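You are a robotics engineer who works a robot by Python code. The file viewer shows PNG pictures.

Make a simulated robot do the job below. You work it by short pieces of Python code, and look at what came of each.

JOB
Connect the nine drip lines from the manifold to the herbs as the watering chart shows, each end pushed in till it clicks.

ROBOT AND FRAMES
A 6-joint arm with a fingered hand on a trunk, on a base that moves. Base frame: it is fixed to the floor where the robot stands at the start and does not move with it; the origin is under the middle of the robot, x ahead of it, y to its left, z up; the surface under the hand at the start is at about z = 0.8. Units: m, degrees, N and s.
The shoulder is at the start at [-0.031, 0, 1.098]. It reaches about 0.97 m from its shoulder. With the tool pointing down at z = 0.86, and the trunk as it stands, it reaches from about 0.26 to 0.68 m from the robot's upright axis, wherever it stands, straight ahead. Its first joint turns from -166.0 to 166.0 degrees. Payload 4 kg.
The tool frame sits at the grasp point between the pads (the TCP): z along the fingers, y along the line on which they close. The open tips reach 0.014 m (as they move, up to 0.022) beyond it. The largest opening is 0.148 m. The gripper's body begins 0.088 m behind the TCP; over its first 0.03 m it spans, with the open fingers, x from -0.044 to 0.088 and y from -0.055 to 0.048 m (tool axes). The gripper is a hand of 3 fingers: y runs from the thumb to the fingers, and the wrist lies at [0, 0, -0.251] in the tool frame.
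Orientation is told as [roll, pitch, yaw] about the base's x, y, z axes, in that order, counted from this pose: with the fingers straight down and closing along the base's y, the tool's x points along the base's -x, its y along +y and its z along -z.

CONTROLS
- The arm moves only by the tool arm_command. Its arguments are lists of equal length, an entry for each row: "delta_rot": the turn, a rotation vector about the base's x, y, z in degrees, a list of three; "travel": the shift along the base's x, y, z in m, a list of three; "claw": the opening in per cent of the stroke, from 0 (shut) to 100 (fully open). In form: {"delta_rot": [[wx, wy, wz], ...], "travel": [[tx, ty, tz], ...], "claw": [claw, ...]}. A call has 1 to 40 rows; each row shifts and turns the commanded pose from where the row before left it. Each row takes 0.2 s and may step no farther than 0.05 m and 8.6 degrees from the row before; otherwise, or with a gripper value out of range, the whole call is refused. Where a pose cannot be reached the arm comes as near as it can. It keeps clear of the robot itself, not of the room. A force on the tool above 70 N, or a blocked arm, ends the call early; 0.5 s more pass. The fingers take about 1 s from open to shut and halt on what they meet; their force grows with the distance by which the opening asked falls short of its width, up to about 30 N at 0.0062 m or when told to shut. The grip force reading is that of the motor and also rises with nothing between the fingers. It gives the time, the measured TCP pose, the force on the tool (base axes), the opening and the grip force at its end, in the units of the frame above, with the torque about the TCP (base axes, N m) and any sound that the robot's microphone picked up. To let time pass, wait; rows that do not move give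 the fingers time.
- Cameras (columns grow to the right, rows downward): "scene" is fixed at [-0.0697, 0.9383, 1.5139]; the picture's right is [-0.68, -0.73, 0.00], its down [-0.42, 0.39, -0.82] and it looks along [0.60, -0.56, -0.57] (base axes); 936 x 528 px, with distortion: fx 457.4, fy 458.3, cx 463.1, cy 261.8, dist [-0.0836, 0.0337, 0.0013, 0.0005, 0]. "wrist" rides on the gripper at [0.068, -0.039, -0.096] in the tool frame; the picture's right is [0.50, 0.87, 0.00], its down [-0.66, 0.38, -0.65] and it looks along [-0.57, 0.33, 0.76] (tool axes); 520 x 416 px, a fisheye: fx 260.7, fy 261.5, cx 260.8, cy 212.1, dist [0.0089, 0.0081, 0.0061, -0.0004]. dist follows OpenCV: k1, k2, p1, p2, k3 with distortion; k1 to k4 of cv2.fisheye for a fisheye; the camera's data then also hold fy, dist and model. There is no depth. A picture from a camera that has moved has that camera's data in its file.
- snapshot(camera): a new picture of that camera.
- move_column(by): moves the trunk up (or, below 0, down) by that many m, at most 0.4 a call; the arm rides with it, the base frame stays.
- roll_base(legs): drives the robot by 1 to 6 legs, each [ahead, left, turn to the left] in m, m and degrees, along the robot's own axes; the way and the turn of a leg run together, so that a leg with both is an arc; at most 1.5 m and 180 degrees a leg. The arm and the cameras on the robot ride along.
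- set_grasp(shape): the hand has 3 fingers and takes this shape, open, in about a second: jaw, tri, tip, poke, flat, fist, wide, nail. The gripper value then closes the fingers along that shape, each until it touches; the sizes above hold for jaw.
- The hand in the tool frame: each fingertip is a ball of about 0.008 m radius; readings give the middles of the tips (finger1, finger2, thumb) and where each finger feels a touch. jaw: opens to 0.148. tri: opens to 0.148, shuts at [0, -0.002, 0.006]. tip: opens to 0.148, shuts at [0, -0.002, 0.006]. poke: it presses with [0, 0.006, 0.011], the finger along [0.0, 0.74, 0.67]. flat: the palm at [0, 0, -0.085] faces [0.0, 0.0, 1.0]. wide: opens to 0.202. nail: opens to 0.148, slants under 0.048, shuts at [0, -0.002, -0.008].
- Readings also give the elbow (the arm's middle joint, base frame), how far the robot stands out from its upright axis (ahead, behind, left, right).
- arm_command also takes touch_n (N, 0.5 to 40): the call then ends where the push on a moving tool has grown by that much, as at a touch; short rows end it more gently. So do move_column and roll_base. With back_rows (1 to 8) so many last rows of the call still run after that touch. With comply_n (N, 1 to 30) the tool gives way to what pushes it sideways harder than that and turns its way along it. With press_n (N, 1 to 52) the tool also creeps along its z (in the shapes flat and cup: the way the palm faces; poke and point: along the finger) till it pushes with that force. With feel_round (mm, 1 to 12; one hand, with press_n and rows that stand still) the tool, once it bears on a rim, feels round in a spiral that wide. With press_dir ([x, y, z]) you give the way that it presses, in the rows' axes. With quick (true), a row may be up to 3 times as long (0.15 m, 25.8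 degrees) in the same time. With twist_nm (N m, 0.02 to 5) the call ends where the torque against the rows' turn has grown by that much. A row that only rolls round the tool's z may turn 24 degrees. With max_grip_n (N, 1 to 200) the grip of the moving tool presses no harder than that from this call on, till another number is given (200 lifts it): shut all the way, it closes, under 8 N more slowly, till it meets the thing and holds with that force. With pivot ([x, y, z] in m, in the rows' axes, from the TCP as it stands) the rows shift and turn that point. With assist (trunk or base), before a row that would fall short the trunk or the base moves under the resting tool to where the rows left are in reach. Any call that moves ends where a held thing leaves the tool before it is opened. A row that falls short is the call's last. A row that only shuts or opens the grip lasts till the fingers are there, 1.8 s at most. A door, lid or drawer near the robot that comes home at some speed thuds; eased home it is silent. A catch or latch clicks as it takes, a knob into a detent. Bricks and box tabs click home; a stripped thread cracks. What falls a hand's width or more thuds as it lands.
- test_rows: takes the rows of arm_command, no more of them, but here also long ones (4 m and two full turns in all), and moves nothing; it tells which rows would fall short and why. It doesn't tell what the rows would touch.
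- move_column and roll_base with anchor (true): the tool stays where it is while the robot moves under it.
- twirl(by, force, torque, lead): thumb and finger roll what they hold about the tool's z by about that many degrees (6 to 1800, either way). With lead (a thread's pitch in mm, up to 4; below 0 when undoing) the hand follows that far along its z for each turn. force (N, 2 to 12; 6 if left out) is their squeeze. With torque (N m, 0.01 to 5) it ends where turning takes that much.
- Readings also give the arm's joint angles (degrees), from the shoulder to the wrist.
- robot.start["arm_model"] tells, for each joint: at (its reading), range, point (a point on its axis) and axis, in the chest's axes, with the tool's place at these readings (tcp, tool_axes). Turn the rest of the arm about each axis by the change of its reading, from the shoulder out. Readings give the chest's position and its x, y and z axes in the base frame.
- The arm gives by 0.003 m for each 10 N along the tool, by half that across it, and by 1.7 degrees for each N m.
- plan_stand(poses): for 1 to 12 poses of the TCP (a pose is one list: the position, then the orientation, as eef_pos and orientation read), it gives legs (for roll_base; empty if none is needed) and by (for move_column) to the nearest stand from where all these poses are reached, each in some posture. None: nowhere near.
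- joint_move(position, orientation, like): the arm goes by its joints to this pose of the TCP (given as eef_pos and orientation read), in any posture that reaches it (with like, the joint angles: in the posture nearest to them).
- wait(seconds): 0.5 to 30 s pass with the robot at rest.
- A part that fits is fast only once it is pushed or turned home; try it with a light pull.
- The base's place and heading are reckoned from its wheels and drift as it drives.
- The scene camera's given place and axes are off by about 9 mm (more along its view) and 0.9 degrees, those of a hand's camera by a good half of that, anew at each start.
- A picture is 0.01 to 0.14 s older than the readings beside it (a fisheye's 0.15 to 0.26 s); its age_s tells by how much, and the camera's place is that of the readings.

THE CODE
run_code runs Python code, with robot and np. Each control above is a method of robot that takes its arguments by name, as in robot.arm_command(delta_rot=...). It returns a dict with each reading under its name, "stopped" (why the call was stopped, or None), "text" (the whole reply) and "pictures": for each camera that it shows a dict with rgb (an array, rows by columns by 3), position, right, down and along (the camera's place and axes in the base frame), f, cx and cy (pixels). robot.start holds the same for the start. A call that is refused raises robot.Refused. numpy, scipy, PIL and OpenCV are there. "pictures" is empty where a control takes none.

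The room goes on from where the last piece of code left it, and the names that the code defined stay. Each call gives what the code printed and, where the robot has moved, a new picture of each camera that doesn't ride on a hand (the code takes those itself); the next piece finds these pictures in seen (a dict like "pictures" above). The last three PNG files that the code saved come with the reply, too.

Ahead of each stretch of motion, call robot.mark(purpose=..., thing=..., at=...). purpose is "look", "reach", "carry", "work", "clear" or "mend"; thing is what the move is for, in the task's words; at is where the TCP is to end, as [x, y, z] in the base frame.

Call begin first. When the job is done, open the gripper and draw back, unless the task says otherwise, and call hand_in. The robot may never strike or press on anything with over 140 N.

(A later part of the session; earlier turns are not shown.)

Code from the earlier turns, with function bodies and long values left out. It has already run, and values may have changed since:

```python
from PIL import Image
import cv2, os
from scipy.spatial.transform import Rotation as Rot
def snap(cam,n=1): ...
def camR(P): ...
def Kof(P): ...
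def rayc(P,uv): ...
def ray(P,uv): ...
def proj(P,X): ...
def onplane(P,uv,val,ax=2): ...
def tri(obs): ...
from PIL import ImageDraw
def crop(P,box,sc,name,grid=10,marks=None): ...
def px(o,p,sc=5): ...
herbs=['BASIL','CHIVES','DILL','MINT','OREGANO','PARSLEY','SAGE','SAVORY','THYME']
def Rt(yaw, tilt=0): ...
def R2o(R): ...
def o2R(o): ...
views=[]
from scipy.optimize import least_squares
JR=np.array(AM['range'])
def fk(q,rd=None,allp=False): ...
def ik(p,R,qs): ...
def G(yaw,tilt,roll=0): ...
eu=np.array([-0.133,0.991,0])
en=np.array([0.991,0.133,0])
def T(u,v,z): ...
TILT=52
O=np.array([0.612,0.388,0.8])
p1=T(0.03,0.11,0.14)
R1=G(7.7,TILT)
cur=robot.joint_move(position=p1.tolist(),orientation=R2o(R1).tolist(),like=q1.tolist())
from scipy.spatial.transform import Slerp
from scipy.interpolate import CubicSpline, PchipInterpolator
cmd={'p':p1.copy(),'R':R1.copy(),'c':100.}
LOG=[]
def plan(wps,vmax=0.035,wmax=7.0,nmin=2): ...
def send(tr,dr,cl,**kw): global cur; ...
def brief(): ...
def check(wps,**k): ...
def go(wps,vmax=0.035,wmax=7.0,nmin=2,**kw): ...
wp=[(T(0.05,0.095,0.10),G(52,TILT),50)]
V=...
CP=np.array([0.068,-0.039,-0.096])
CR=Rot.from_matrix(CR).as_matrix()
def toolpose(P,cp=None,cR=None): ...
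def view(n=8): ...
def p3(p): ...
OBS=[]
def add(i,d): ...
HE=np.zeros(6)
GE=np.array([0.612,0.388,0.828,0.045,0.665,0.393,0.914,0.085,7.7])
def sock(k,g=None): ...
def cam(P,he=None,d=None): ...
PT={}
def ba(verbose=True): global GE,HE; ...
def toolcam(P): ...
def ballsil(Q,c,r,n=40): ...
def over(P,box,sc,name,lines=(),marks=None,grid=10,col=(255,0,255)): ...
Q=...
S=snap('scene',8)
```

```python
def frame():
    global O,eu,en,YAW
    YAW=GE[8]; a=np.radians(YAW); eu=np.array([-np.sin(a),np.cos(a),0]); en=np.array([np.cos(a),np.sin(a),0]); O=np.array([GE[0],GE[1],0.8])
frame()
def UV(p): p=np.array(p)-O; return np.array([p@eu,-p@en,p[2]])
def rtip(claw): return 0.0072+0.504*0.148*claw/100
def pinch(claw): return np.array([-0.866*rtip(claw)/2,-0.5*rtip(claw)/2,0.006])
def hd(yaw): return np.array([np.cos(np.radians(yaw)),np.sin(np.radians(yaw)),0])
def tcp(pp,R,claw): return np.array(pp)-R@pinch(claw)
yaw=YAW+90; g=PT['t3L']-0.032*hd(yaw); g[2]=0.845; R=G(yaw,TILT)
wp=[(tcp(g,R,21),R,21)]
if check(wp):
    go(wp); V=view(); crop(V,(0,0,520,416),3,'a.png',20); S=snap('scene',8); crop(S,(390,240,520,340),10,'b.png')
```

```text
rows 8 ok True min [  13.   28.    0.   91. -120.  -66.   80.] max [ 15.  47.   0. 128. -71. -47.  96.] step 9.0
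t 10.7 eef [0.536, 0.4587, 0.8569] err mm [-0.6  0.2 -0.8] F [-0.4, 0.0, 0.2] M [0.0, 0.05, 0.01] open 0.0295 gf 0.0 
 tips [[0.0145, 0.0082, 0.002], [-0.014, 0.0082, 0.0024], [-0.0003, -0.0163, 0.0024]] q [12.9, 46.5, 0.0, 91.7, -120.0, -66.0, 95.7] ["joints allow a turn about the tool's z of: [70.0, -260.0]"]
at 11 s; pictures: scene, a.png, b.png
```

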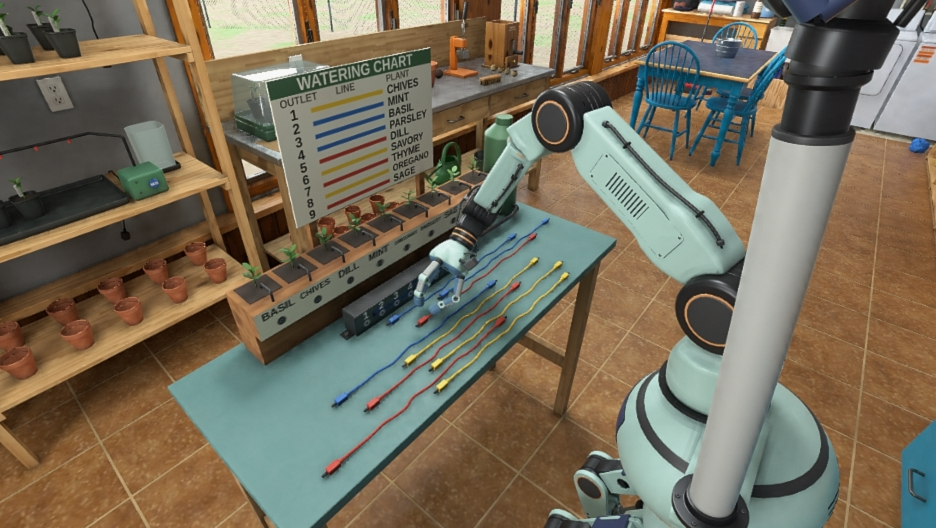

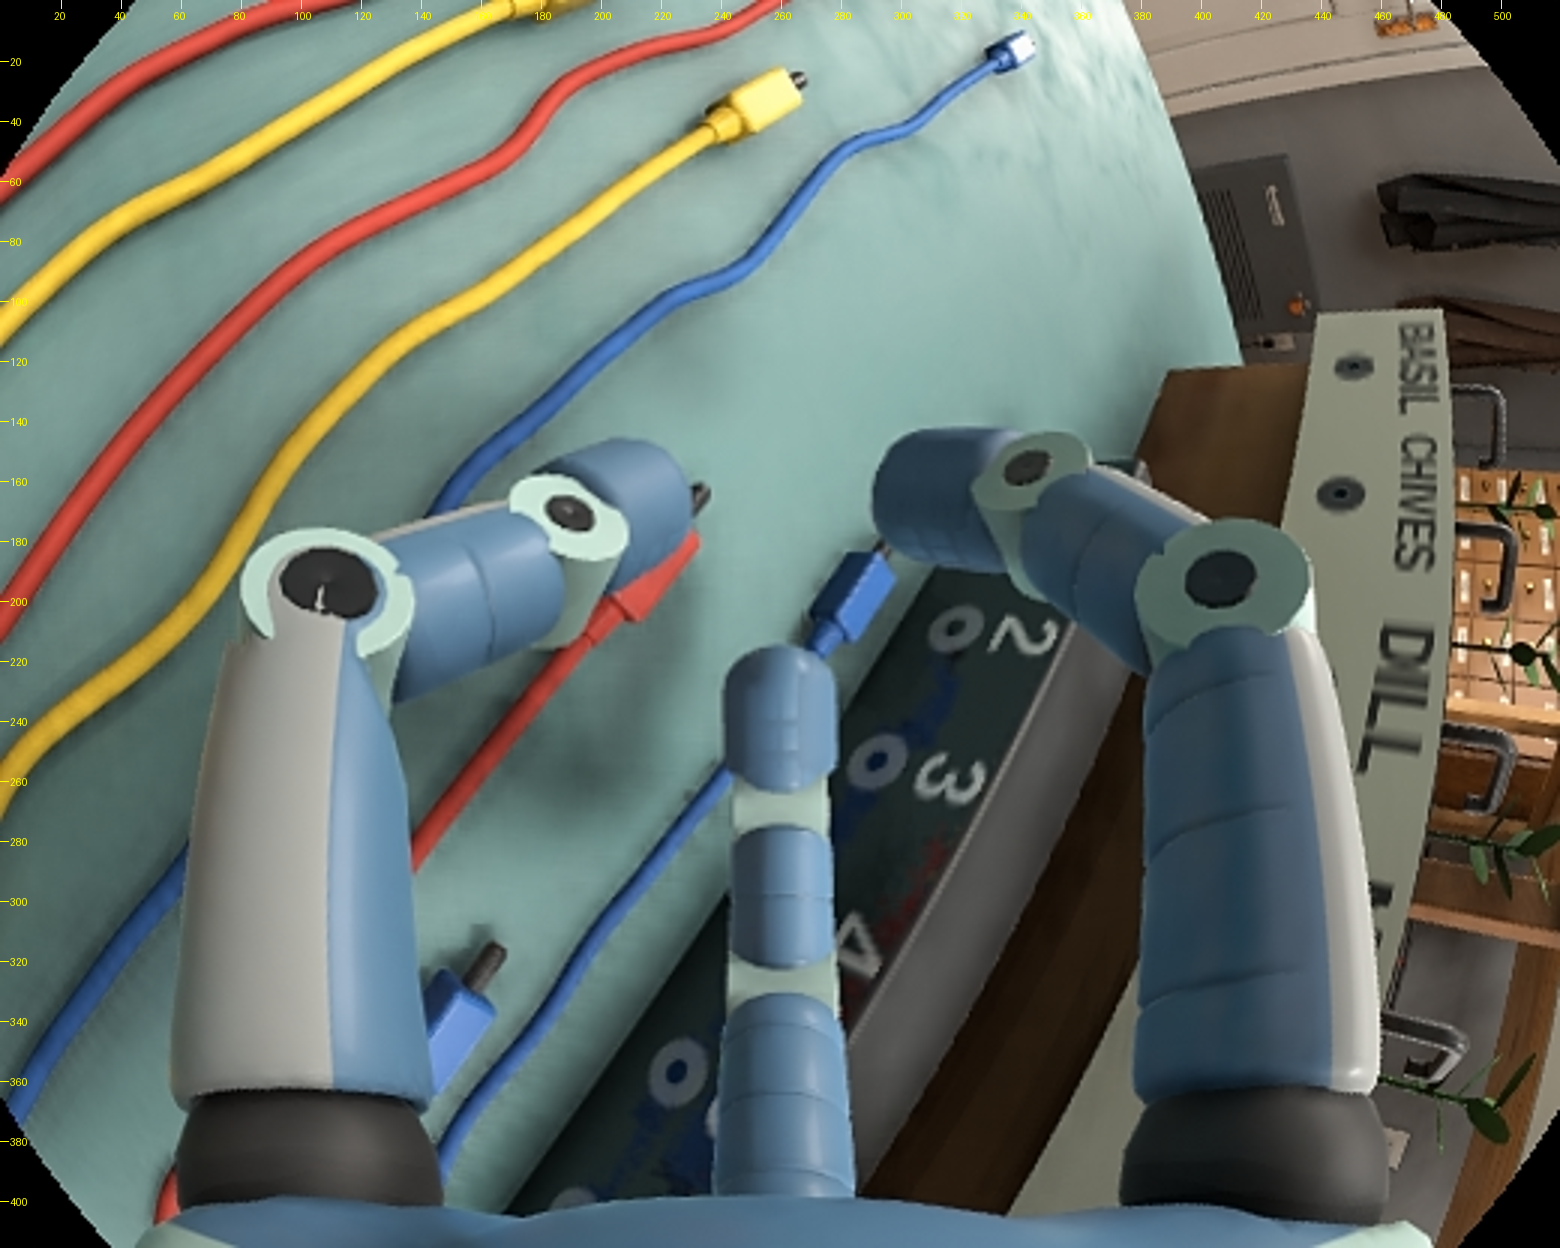

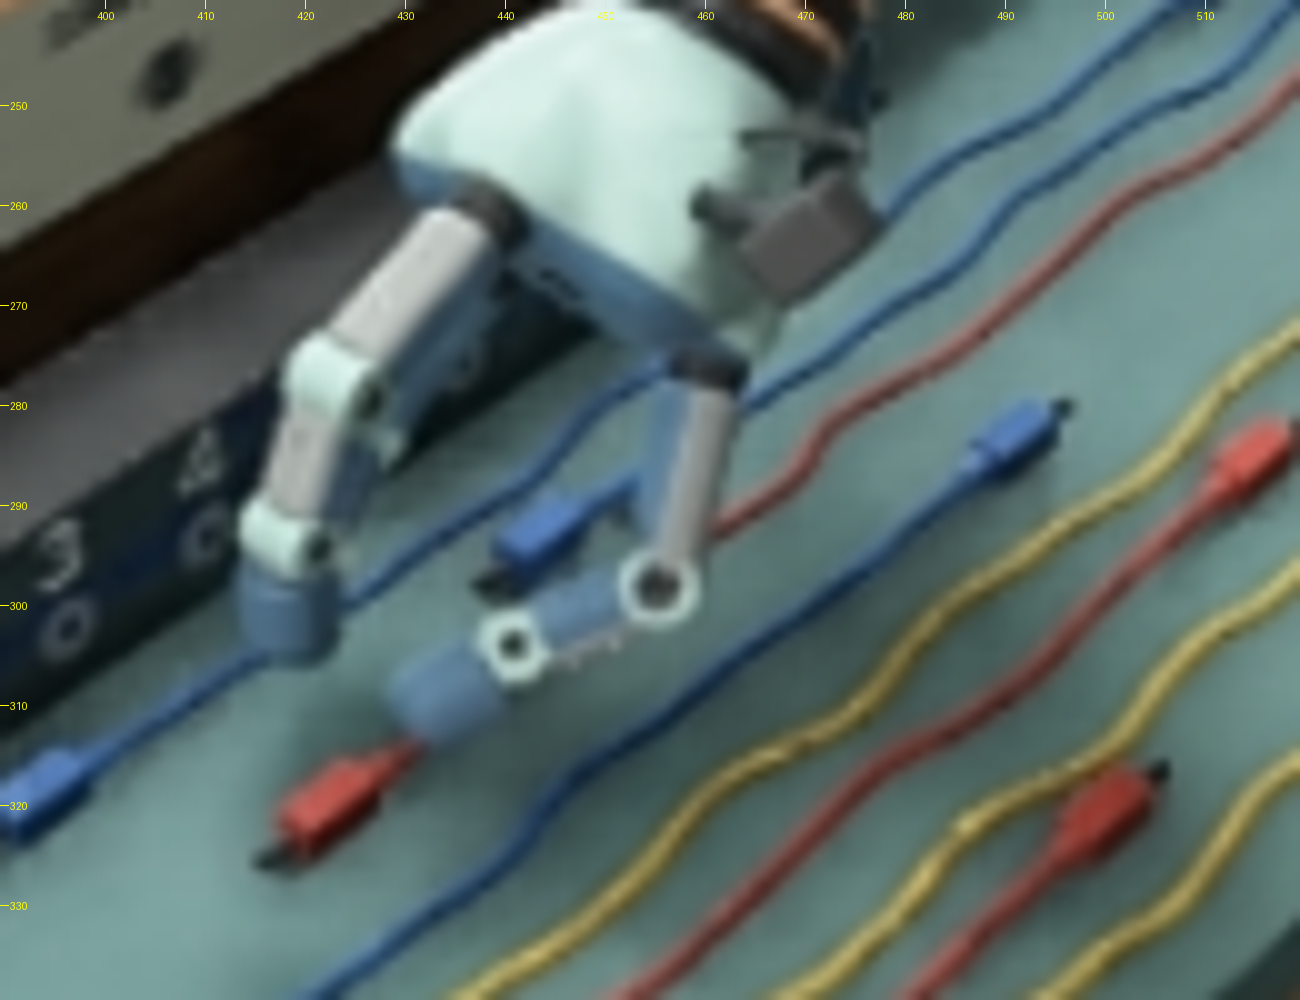

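```python
cur=robot.wait(seconds=0.5); brief()
V2=snap('wrist',8); print(np.abs(V2['rgb'].astype(int)-V['rgb']).mean())
add(3,{2:(956,628),3:(877,761),4:(677,1072),'BASIL':(1354,367),'CHIVES':(1341,494),'t3L':(704,491),'t2L':(494,949)})
ba(); frame(); print(PT)
V['rgb']=V2['rgb']; V['tips']=np.array(cur['fingertips'])
Q=toolcam(V); over(V,(140,120,380,300),6,'a.png',[ballsil(Q,t,0.008) for t in V['tips']],grid=20)
```

```text
t 11.2 eef [0.5361, 0.4587, 0.8571] err mm [-0.5  0.2 -0.6] F [-0.2, 0.2, -0.1] M [0.0, 0.01, -0.03] open 0.0306 gf 0.1 
 tips [[0.0195, 0.0116, 0.0054], [-0.0206, 0.0119, 0.0059], [0.0005, -0.0233, 0.0053]] q [12.9, 46.5, 0.0, 91.7, -119.9, -65.9, 95.7] ['mean force: [0.27, -0.05, 0.04]']
5.557239275147929
HE [-4.2891  3.7966  0.4291] [0.0705 0.2262 0.2999] sd [1.5607 0.8257 1.2259] [0.1589 0.1517 0.1639]
GE [0.623  0.3929 0.8241 0.0449 0.6735 0.399  0.9106 0.0845 6.6995] 
sd [  1.3593   0.6156   2.0772   0.3738   1.0497   0.6332   1.6841   0.3108 221.9071]
0 rms 0.57 [ 0.1  0.1 -0.1] [ 0.02 -0.02 -0.08]
1 rms 0.64 [0.  0.3 0.9] [-0.09 -0.06  0.25]
2 rms 0.41 [ 0.2 -0.8  0. ] [ 0.03 -0.   -0.15]
3 rms 33.49 [-0.4  0.2 -0.7] [-0.05  0.03  0.04]
{'t1L': array([0.5814, 0.5327, 0.8099]), 't2L': array([0.574 , 0.3898, 0.8091]), 't3L': array([0.5345, 0.4877, 0.8097]), 't4R': array([0.5283, 0.2355, 0.8103]), 't8R': array([0.4208, 0.3189, 0.8107])}
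at 11 s; pictures: scene, a.png
```

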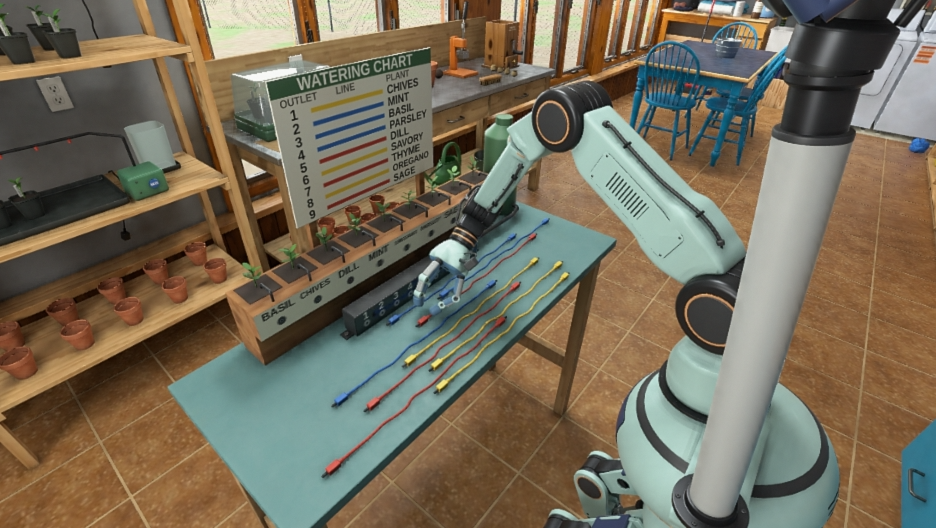

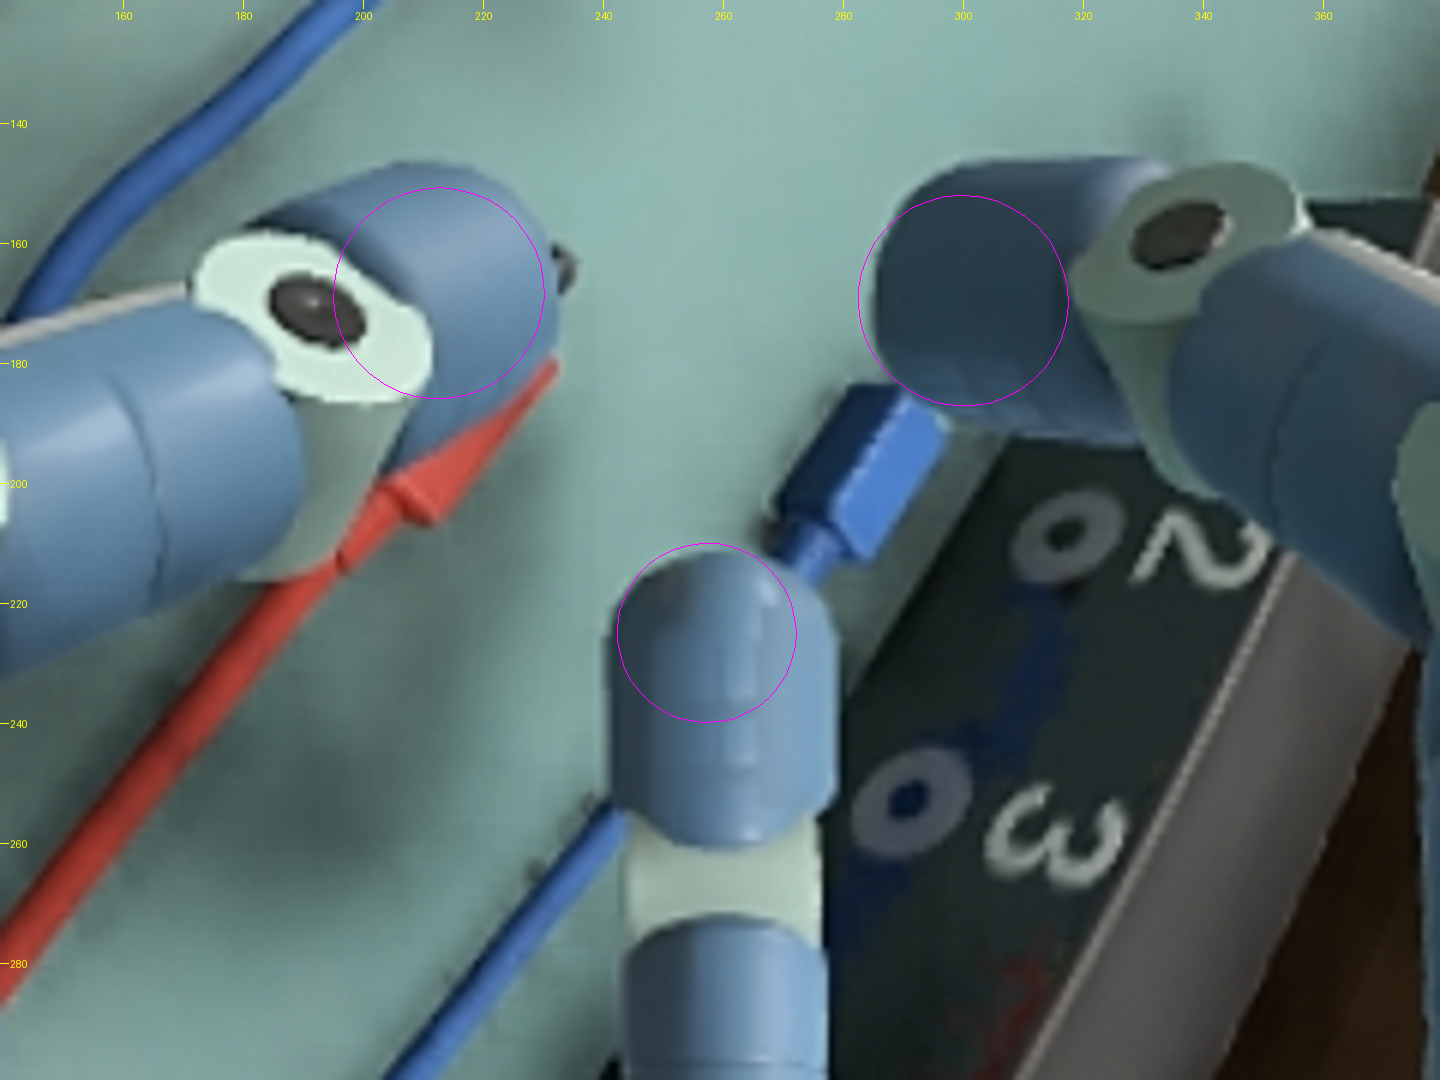

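```python
from scipy.ndimage import map_coordinates, gaussian_filter
for o in OBS:
    if o[0]==3 and o[1]==4: o[1]=5
ba(); frame()
def samp(P,uv,order=3):
    if '_f' not in P or P['_fid']!=id(P['rgb']):
        P['_f']=P['rgb'].astype(float); P['_fid']=id(P['rgb'])
    return np.stack([map_coordinates(P['_f'][...,c],[uv[:,1],uv[:,0]],order=1,mode='nearest') for c in range(3)],-1)
def rect(Q,c,half=0.014,n=113,a=None,b=None):
    a=-eu if a is None else a; b=np.array([0,0,-1.]) if b is None else b
    t=np.linspace(-half,half,n); X=c+t[None,:,None]*a+t[:,None,None]*b
    return samp(Q,proj(Q,X.reshape(-1,3))).reshape(n,n,3)
def ringfit(Q,k,rng=0.003):
    c=sock(k); ro=0.0085 if isinstance(k,str) else 0.0075
    th=np.linspace(0,2*np.pi,48,endpoint=False); rs=np.linspace(0.0045,0.0115,15) if isinstance(k,str) else np.linspace(0.001,0.010,19)
    D=(np.cos(th)[:,None]*eu+np.sin(th)[:,None]*np.array([0,0,1.]))[None]*rs[:,None,None]
    def f(x):
        g=samp(Q,proj(Q,(c+x[0]*1e-3*eu+[0,0,x[1]*1e-3]+D).reshape(-1,3)))[:,:2].mean(1).reshape(len(rs),-1)
        return (g-g.mean(1,keepdims=True)).ravel()
    s=least_squares(f,[0.01,0.01],diff_step=None,x_scale=1,loss='soft_l1',f_scale=6,jac=lambda x:np.stack([(f(x+d)-f(x-d))/0.3 for d in (np.array([.15,0]),np.array([0,.15]))],1))
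    X=c+s.x[0]*1e-3*eu+[0,0,s.x[1]*1e-3]
    return proj(Q,X)[0],s.x,X
tiles=[]
for o in OBS:
    if o[0]>0 and (not isinstance(o[1],str) or o[1] in herbs):
        Q=cam(views[o[0]]); uv,x,X=ringfit(Q,o[1]); print(o[0],o[1],x.round(2),(uv-o[2]).round(2))
        im=Image.fromarray(rect(Q,X).clip(0,255).astype(np.uint8)).resize((170,170)); d=ImageDraw.Draw(im); d.line([(80,85),(90,85)],fill=(255,0,255)); d.line([(85,80),(85,90)],fill=(255,0,255)); d.text((2,2),f'{o[0]} {o[1]}',fill=(255,255,0)); tiles.append(im)
def sheet(tiles,name,w=8):
    s=tiles[0].size; im=Image.new('RGB',(s[0]*min(w,len(tiles)),s[1]*((len(tiles)+w-1)//w)))
    for i,t in enumerate(tiles): im.paste(t,(s[0]*(i%w),s[1]*(i//w)))
    im.save(name)
sheet(tiles,'a.png')
```

```text
HE [-4.0398  3.5362  0.0791] [0.0538 0.2259 0.3602] sd [1.4701 0.8069 1.1895] [0.1534 0.1434 0.1631]
GE [0.6227 0.3932 0.8244 0.0448 0.6735 0.399  0.9108 0.0846 6.6162] 
sd [  1.3326   0.6011   2.0508   0.365    1.0472   0.6313   1.6537   0.3059 219.1105]
0 rms 0.58 [ 0.1  0.1 -0.1] [ 0.02 -0.02 -0.08]
1 rms 0.61 [0.  0.3 0.8] [-0.09 -0.06  0.25]
2 rms 0.39 [ 0.3 -0.6 -0. ] [ 0.03 -0.   -0.13]
3 rms 0.45 [-0.4  0.1 -0.7] [-0.05  0.03  0.03]
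1 2 [-0.4  -0.08] [-0.08  0.03]
1 3 [-0.27 -0.21] [-0.2   0.42]
1 4 [-0.2  -0.28] [-0.2   0.46]
1 5 [-0.24 -0.36] [0.26 0.26]
1 6 [-0.42 -0.41] [0.55 0.8 ]
1 7 [-0.51 -0.5 ] [0.3  0.21]
1 8 [-1.   -0.48] [0.24 0.32]
1 9 [-1.06 -0.57] [-0.35 -0.38]
1 MINT [-0.23 -0.36] [-0.35 -0.31]
1 OREGANO [-0.1  -0.34] [-0.11  0.09]
1 PARSLEY [-0.3  -0.28] [-0.18  0.04]
1 SAGE [-0.33 -0.28] [0.08 0.46]
1 SAVORY [-1.01 -0.18] [0.1 0.4]
1 THYME [-1.57 -0.06] [ 0.34 -0.01]
2 1 [-0.12 -0.12] [0.23 0.34]
2 2 [-0.22  0.04] [-0.03  0.23]
2 3 [-0.24  0.06] [0.15 0.32]
2 4 [-0.24  0.02] [-0.26  0.32]
2 5 [-0.38  0.23] [0.03 0.38]
2 6 [-0.4  0.5] [0.34 0.33]
2 DILL [-0.2  -0.08] [0.05 0.3 ]
2 OREGANO [-0.21  0.04] [-0.08  0.38]
2 PARSLEY [-0.21  0.07] [0.05 0.02]
2 SAGE [0.19 0.17] [0.01 0.41]
3 2 [ 0.02 -0.68] [-0.86 -0.32]
3 3 [-0.14 -0.67] [-0.74 -0.18]
3 5 [ 0.03 -0.4 ] [-0.32 -0.36]
3 BASIL [ 1.21 -0.79] [-0.72 -0.3 ]
3 CHIVES [ 0.51 -0.78] [-0.79 -0.25]
at 11 s; pictures: a.png
```

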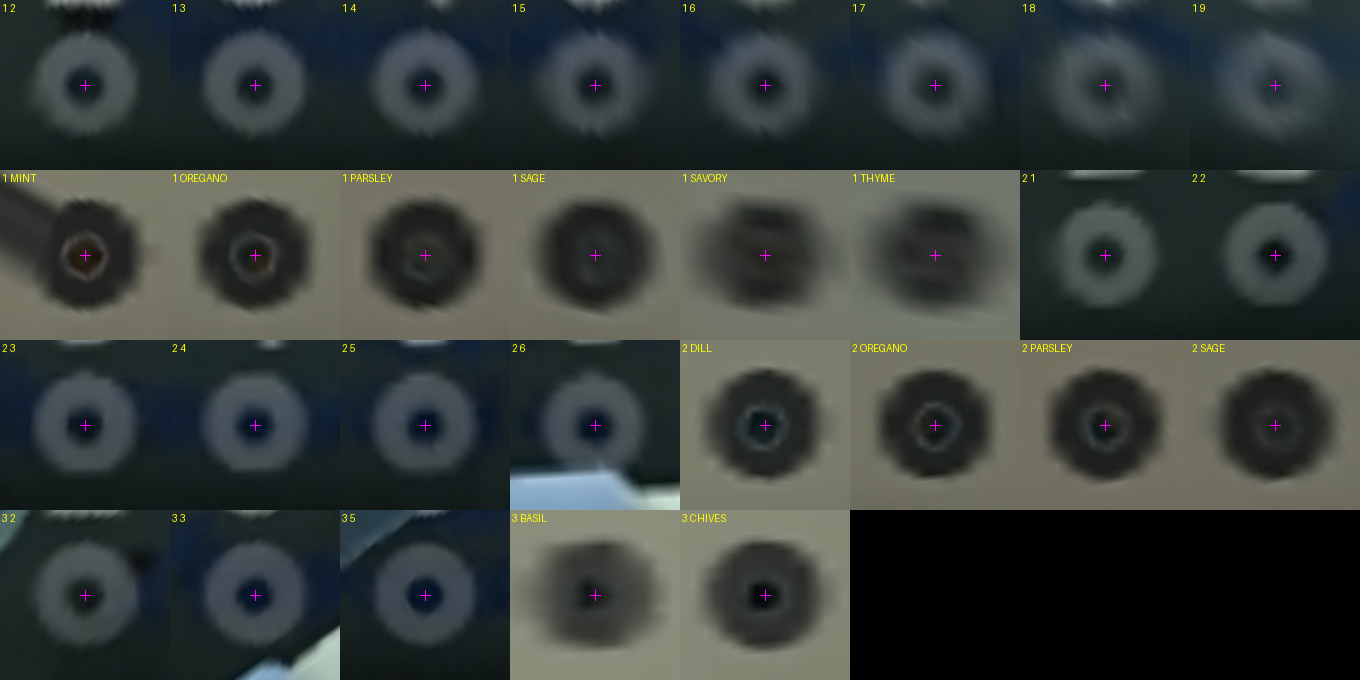

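```python
def refine_obs(idx=None):
    for o in OBS:
        if (idx is None or o[0] in idx) and (not isinstance(o[1],str) or o[1] in herbs):
            Q=cam(views[o[0]]); uv,x,X=ringfit(Q,o[1]); o[2]=uv; o[3]=0.4
refine_obs(); 
for o in OBS:
    if isinstance(o[1],str) and o[1] not in herbs: o[3]=2.0
ba(); frame()
PD=dict(L=0.026,W=0.012,H=0.012,Ln=0.012,rn=0.0025)
def PR(yaw,pitch=0,roll=0): return Rot.from_euler('ZYX',[yaw,-pitch,roll],degrees=True).as_matrix()
def plugwire(Q,c,R,D=None):
    """c: centre of the body; R: x along the nipple"""
    D=D or PD; h=np.array([D['L'],D['W'],D['H']])/2; out=[]
    sg=[np.array([a,b,cc]) for a in(-1,1) for b in(-1,1) for cc in(-1,1)]
    e=R.T@(Q['position']-c)
    for i,a in enumerate(sg):
        for b in sg[i+1:]:
            if np.abs(a-b).sum()==2 and any(a[k]==b[k] and a[k]*e[k]>h[k] for k in range(3)):
                out.append(proj(Q,c+np.linspace(a*h,b*h,6)@R.T))
    t=np.linspace(0,2*np.pi,25)
    for x in (h[0],h[0]+D['Ln']): out.append(proj(Q,c+np.c_[0*t+x,D['rn']*np.cos(t),D['rn']*np.sin(t)]@R.T))
    n=np.array([0,-e[2],e[1]]); n/=np.linalg.norm(n)
    for s in (-1,1): out.append(proj(Q,c+np.linspace([h[0],0,0]+s*n*D['rn'],[h[0]+D['Ln'],0,0]+s*n*D['rn'],3)@R.T))
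    return out
def showplug(Q,c,R,half=36,sc=7,name=None,extra=()):
    u,v=proj(Q,c+R[:,0]*0.004)[0].round().astype(int)
    return over(Q,(u-half,v-half,u+half,v+half),sc,name,plugwire(Q,c,R)+list(extra))
tl=[]
for k in ('t3L','t2L'):
    c=PT[k]-hd(YAW+90)*0.024
    for i in (1,2,3): tl.append(showplug(cam(views[i]),c,PR(YAW+90)))
sheet(tl,'a.png',3); print(PT)
```

```text
HE [-4.3175  3.6293  0.4463] [0.1507 0.1835 0.301 ] sd [1.19   0.5783 1.0727] [0.1229 0.1087 0.1243]
GE [0.6234 0.3934 0.8232 0.045  0.6744 0.3995 0.9096 0.0848 6.8   ] 
sd [  0.8305   0.4773   1.5525   0.1968   0.8392   0.5341   1.4399   0.2201 166.4843]
0 rms 0.43 [ 0.1  0.1 -0. ] [ 0.01 -0.02 -0.04]
1 rms 0.31 [0.  0.2 0.9] [-0.06 -0.06  0.43]
2 rms 0.36 [ 0.2 -0.4 -0.3] [ 0.02 -0.   -0.11]
3 rms 0.35 [-0.4  0.1 -0.3] [-0.04  0.03 -0.03]
{'t1L': array([0.5818, 0.5338, 0.8084]), 't2L': array([0.5756, 0.3897, 0.8062]), 't3L': array([0.5347, 0.4885, 0.8084]), 't4R': array([0.529 , 0.2345, 0.8081]), 't8R': array([0.4209, 0.3181, 0.8089])}
at 11 s; pictures: a.png
```

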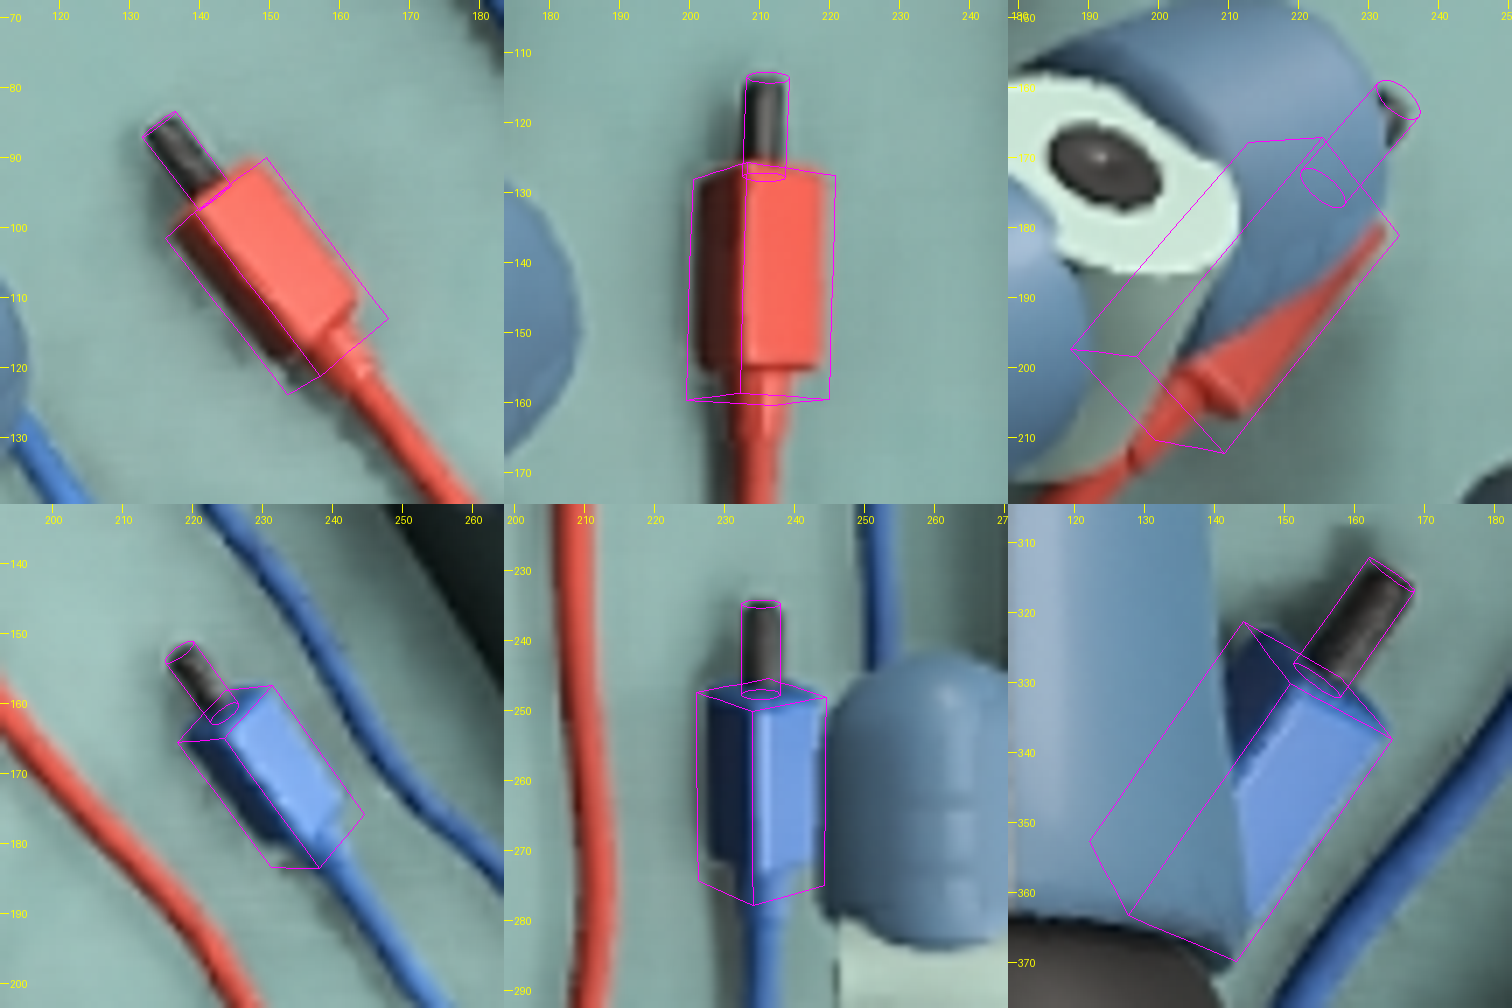

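```python
PD=dict(L=0.023,W=0.011,H=0.011,Ln=0.012,rn=0.0025,ch=0.0006)
def cast(o,d,D):
    """labels for rays in plug frame: 0 bg,1..6 faces,7/8 nipple,9 sleeve+tube"""
    h=np.array([D['L'],D['W'],D['H']])/2; s=np.sqrt(.5)
    N=np.array([[1,0,0],[0,1,0],[0,0,1],[0,s,s],[0,s,-s]]); H=np.r_[h,[(h[1]+h[2]-D['ch'])*s]*2]
    dn=d@N.T; dn[np.abs(dn)<1e-9]=1e-9; on=N@o; t1=(-H-on)/dn; t2=(H-on)/dn; tn=np.minimum(t1,t2); k=tn.argmax(1); tmin=tn.max(1); hit=tmin<np.maximum(t1,t2).min(1)
    T_=np.where(hit,tmin,9.); lab=np.where(hit,k+1,0)
    a=d[:,1]**2+d[:,2]**2; b=o[1]*d[:,1]+o[2]*d[:,2]
    for r,x0,x1,l in ((D['rn'],h[0],h[0]+D['Ln'],7),(0.0036,-h[0]-0.004,-h[0],10),(0.003,-h[0]-0.008,-h[0]-0.004,10)):
        disc=b*b-a*(o[1]**2+o[2]**2-r*r); sq=np.sqrt(np.maximum(disc,0)); ta=(-b-sq)/a; tb=(-b+sq)/a
        u1=(x0-o[0])/dn[:,0]; u2=(x1-o[0])/dn[:,0]; te=np.maximum(ta,np.minimum(u1,u2)); hit=(disc>0)&(te<np.minimum(tb,np.maximum(u1,u2)))&(te<T_)
        zz=(o[2]+te*d[:,2])/r
        T_=np.where(hit,te,T_); lab=np.where(hit,l+(zz>0.3)+(zz>0.8),lab)
    return lab
class Patch:
    def __init__(s,Q,c,R,occ=None,m=7,ss=3):
        w=np.vstack(plugwire(Q,c,R)); x0,y0=np.maximum(np.floor(w.min(0))-m,0).astype(int); x1,y1=np.minimum(np.ceil(w.max(0))+m,Q['rgb'].shape[1::-1]).astype(int)
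        s.I=Q['rgb'][y0:y1,x0:x1].astype(np.float32); s.sh=s.I.shape[:2]; s.ss=ss; s.Q=Q
        xs=x0+(np.arange((x1-x0)*ss)+.5)/ss-.5; ys=y0+(np.arange((y1-y0)*ss)+.5)/ss-.5
        s.d=ray(Q,np.stack(np.meshgrid(xs,ys),-1).reshape(-1,2)); s.w=np.ones(s.sh,np.float32) if occ is None else 1.-occ[y0:y1,x0:x1].astype(np.float32)
    def masks(s,c,R,D):
        lab=cast(R.T@(s.Q['position']-c),s.d@R,D).reshape(s.sh[0]*s.ss,-1)
        return np.stack([cv2.GaussianBlur(cv2.resize((lab==l).astype(np.float32),s.sh[::-1],interpolation=cv2.INTER_AREA),(0,0),0.55) for l in range(13)],-1)
    def prep(s,c,R,D):
        M=s.masks(c,R,D); fg=cv2.dilate((M[...,0]<0.7).astype(np.uint8),np.ones((3,3),np.uint8))
        s.bg=cv2.inpaint(s.I.astype(np.uint8),np.maximum(fg,(s.w<.5).astype(np.uint8)),2,cv2.INPAINT_TELEA).astype(np.float32)
        s.sel=(cv2.dilate(fg,np.ones((5,5),np.uint8))>0)&(s.w>.5)
        A_=M[s.sel][:,1:]; y=s.I[s.sel]-M[s.sel][:,:1]*s.bg[s.sel]; w=np.ones(len(y)); mu=(A_.sum(1)@y)/max((A_.sum(1)**2).sum(),1)
        for _ in range(4):
            s.col=np.linalg.solve((A_.T*w)@A_+0.05*np.eye(12),(A_.T*w)@y+0.05*mu[None]); w=1/(1+(np.linalg.norm(A_@s.col-y,axis=1)/25)**2)
    def res(s,c,R,D):
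        M=s.masks(c,R,D)[s.sel]; return ((M[:,1:]@s.col+M[:,:1]*s.bg[s.sel]-s.I[s.sel])/20).ravel()
def gn(f,x,steps,prep,it=10,prior=None):
    x=np.array(x,float); steps=np.array(steps,float); x0=x.copy(); pr=np.zeros(len(x)) if prior is None else 1/np.array(prior,float)**2
    for _ in range(it):
        prep(x); r=f(x); J=np.stack([(f(x+e*steps)-f(x-e*steps))/(2*steps[i]) for i,e in enumerate(np.eye(len(x)))],1); w=0.3/(1+(r/2)**2)
        H=(J.T*w)@J+np.diag(pr); x=x-1.3*np.linalg.solve(H,(J.T*w)@r+pr*(x-x0))
    return x,np.sqrt(np.diag(np.linalg.inv(H))),float(np.sqrt(np.mean(r**2)))
for k,vs in (('t3L',(1,2)),('t2L',(1,2)),('t1L',(1,2))):
    c0=PT[k]-hd(YAW+90)*0.0225; ps=[Patch(cam(views[i]),c0,PR(YAW+90)) for i in vs]
    def un(x): return c0+x[:3]*1e-3,PR(YAW+90+x[3],x[4]),dict(L=x[5]*1e-3,W=x[6]*1e-3,H=x[7]*1e-3,Ln=x[8]*1e-3,rn=x[9]*1e-3,ch=x[10]*1e-3)
    x,sd,rms=gn(lambda x:np.concatenate([p.res(*un(x)) for p in ps]),[0,0,0,0,0,23,11,11,12,2.5,0.8],[.2,.2,.2,1,1,.4,.4,.4,.3,.2,.3],lambda x:[p.prep(*un(x)) for p in ps],it=14,prior=[3,3,3,5,2,3,2,2,2,1,.5])
    print(k,un(x)[0],x.round(2),rms)
```

```text
t3L [0.5377 0.4667 0.8078] [ 0.34  0.57 -0.68  0.08 -2.02 23.09 11.71 10.96 11.31  2.46  0.66] 0.44901917608990244
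t2L [0.578  0.368  0.8064] [-0.2   0.68  0.14  0.1   0.53 22.65 11.13 11.3  11.15  2.42  0.53] 0.44620670468551105
t1L [0.5855 0.5125 0.8069] [ 1.11  1.05 -1.51  0.67  0.39 22.93 11.56 12.41 11.36  2.36  1.16] 0.3891193976909624
at 11 s; pictures: none, as the robot has not moved
```

```python
PD=dict(L=0.023,W=0.0113,H=0.0113,Ln=0.0113,rn=0.00245,ch=0.0007)
TILT=58; ZT=0.8013
c3=np.array([0.5377,0.4667,0.807]); yaw=96.9; R=G(yaw,TILT)
g=c3-0.0072*hd(yaw); g[2]=ZT+0.008+0.005
wp=[(tcp(g+[0,0,0.014],R,17),R,17),(tcp(g,R,17),R,17)]
check(wp,vmax=0.008,wmax=3)
tr,dr,cl,_,_=plan(wp,0.008,3); cl[:]=17
send(tr,dr,cl); brief()
V=view(); Q=cam(V); print(V['tips']@Q['tR2'].T+Q['tp2'])
over(V,(160,120,360,280),7,'a.png',[ballsil(toolcam(V),t,0.008) for t in V['tips']]+plugwire(Q,c3,PR(yaw)),grid=20)
S=snap('scene',8); crop(S,(395,260,495,340),10,'b.png')
```

```text
rows 5 ok True min [  13.   47.    0.   87. -120.  -71.   91.] max [  14.   54.    0.   91. -116.  -66.   96.] step 2.0
t 12.4 eef [0.5385, 0.4602, 0.8264] err mm [-0.   0.5  0.5] F [-0.3, -0.3, 0.5] M [0.03, 0.01, 0.01] open 0.0249 gf 0.1 
 tips [[0.0178, 0.0098, 0.0062], [-0.0191, 0.0103, 0.0062], [-0.0007, -0.0201, 0.0066]] q [14.1, 53.6, 0.0, 87.8, -116.1, -70.3, 90.7] ["joints allow a turn about the tool's z of: [80.0, -260.0]"]
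[[0.5365 0.4755 0.8399]
 [0.5572 0.4611 0.813 ]
 [0.5219 0.4576 0.8135]]
at 12 s; pictures: scene, a.png, b.png
```

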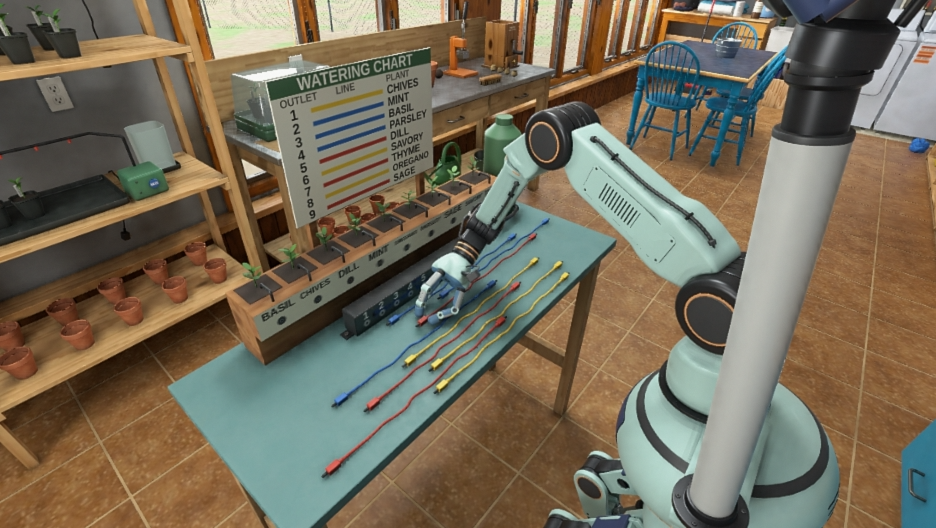

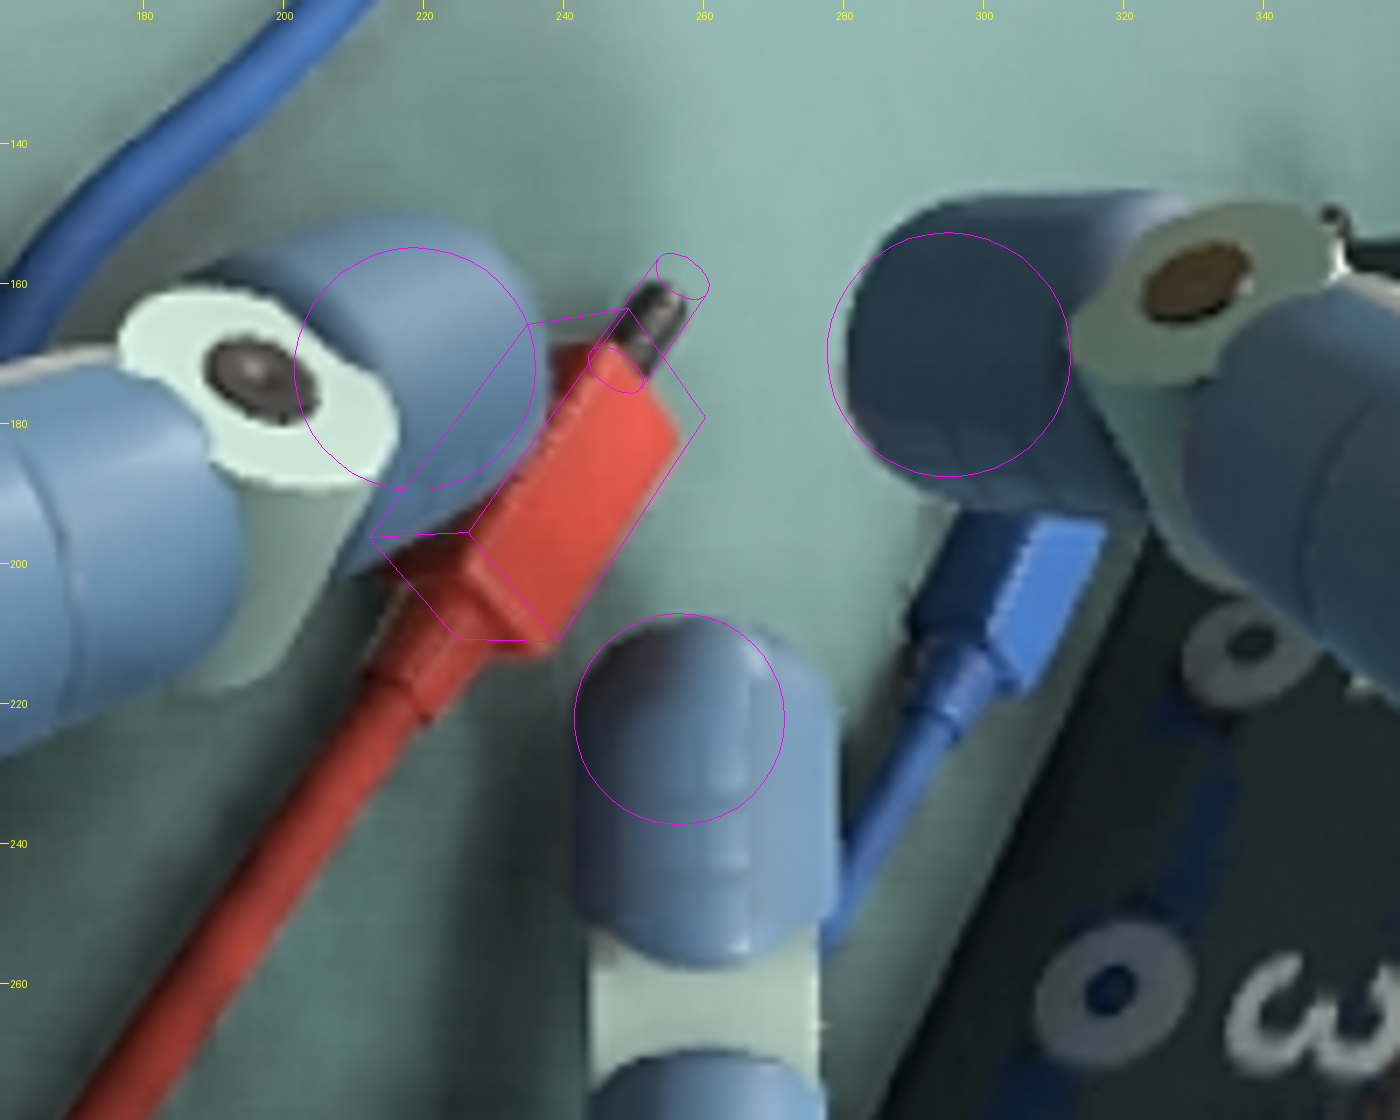

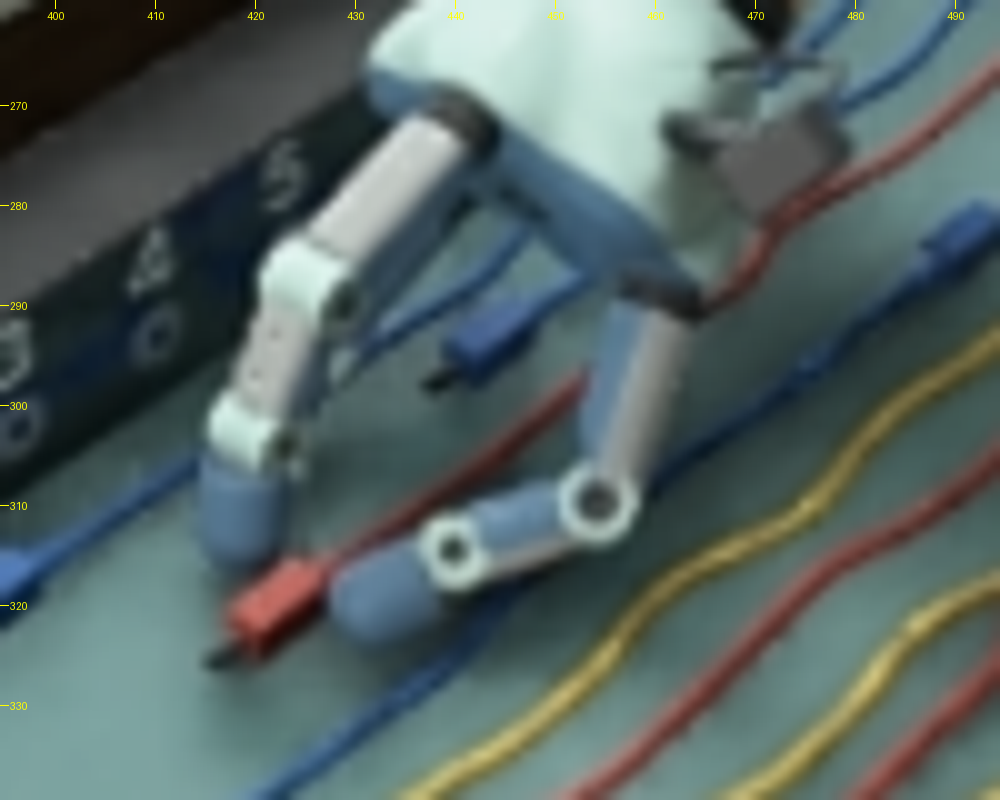

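```python
import time
V2=snap('wrist',8); print(np.abs(V2['rgb'].astype(int)-V['rgb']).mean(),V2['age_s'],V['age_s'],V2['position'],V['position'])
g1=cv2.cvtColor(V['rgb'],cv2.COLOR_RGB2GRAY).astype(np.float32); g2=cv2.cvtColor(V2['rgb'],cv2.COLOR_RGB2GRAY).astype(np.float32)
for (x,y) in ((250,175),(315,255),(200,170),(450,140)): print(cv2.phaseCorrelate(g1[y-24:y+24,x-24:x+24],g2[y-24:y+24,x-24:x+24]))
Q=cam(V)
for k in (2,3,4,5,'BASIL','CHIVES'): print(k,proj(Q,sock(k)),ringfit(Q,k)[:2])
over(V2,(0,0,520,416),3,'a.png',[],marks=proj(Q,[sock(k) for k in list(range(1,10))+herbs]),grid=20)
print(V['cmd'][0],V['eef'],V['tp'],fk(cur['joint angles'])[0])
```

```text
0.36847879684418144 0.192 0.192 [0.4795 0.391  0.9102] [0.4795 0.391  0.9102]
((-0.026771126067671958, 0.011958087464616796), 0.9881137361129125)
((0.026452744668546302, -0.015709296718377175), 0.9995814479059644)
((-0.008271978746240194, -0.001672433761154224), 1.0010962417970102)
((-0.015208401317877929, -0.019058379661295533), 1.00170824283527)
2 [[341.2525 209.7476]] (array([338.4892, 211.5537]), array([-1.8655, -1.7595]))
3 [[321.2754 259.7651]] (array([318.292, 261.22 ]), array([-1.4317, -1.7575]))
4 [[294.1994 320.1577]] (array([292.8605, 320.2351]), array([-0.3076, -0.859 ]))
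5 [[260.9103 385.6456]] (array([246.9441, 387.7485]), array([-5.4353, -7.9158]))
BASIL [[451.6518 117.186 ]] (array([449.6106, 118.7251]), array([-3.4539, -3.0318]))
CHIVES [[455.9241 157.9519]] (array([453.4151, 159.6634]), array([-2.7271, -2.9387]))
[0.5385 0.4597 0.8259] [0.5385 0.4602 0.8264] [0.5388 0.4597 0.826 ] [0.5362 0.4598 0.8253]
at 12 s; pictures: a.png
```

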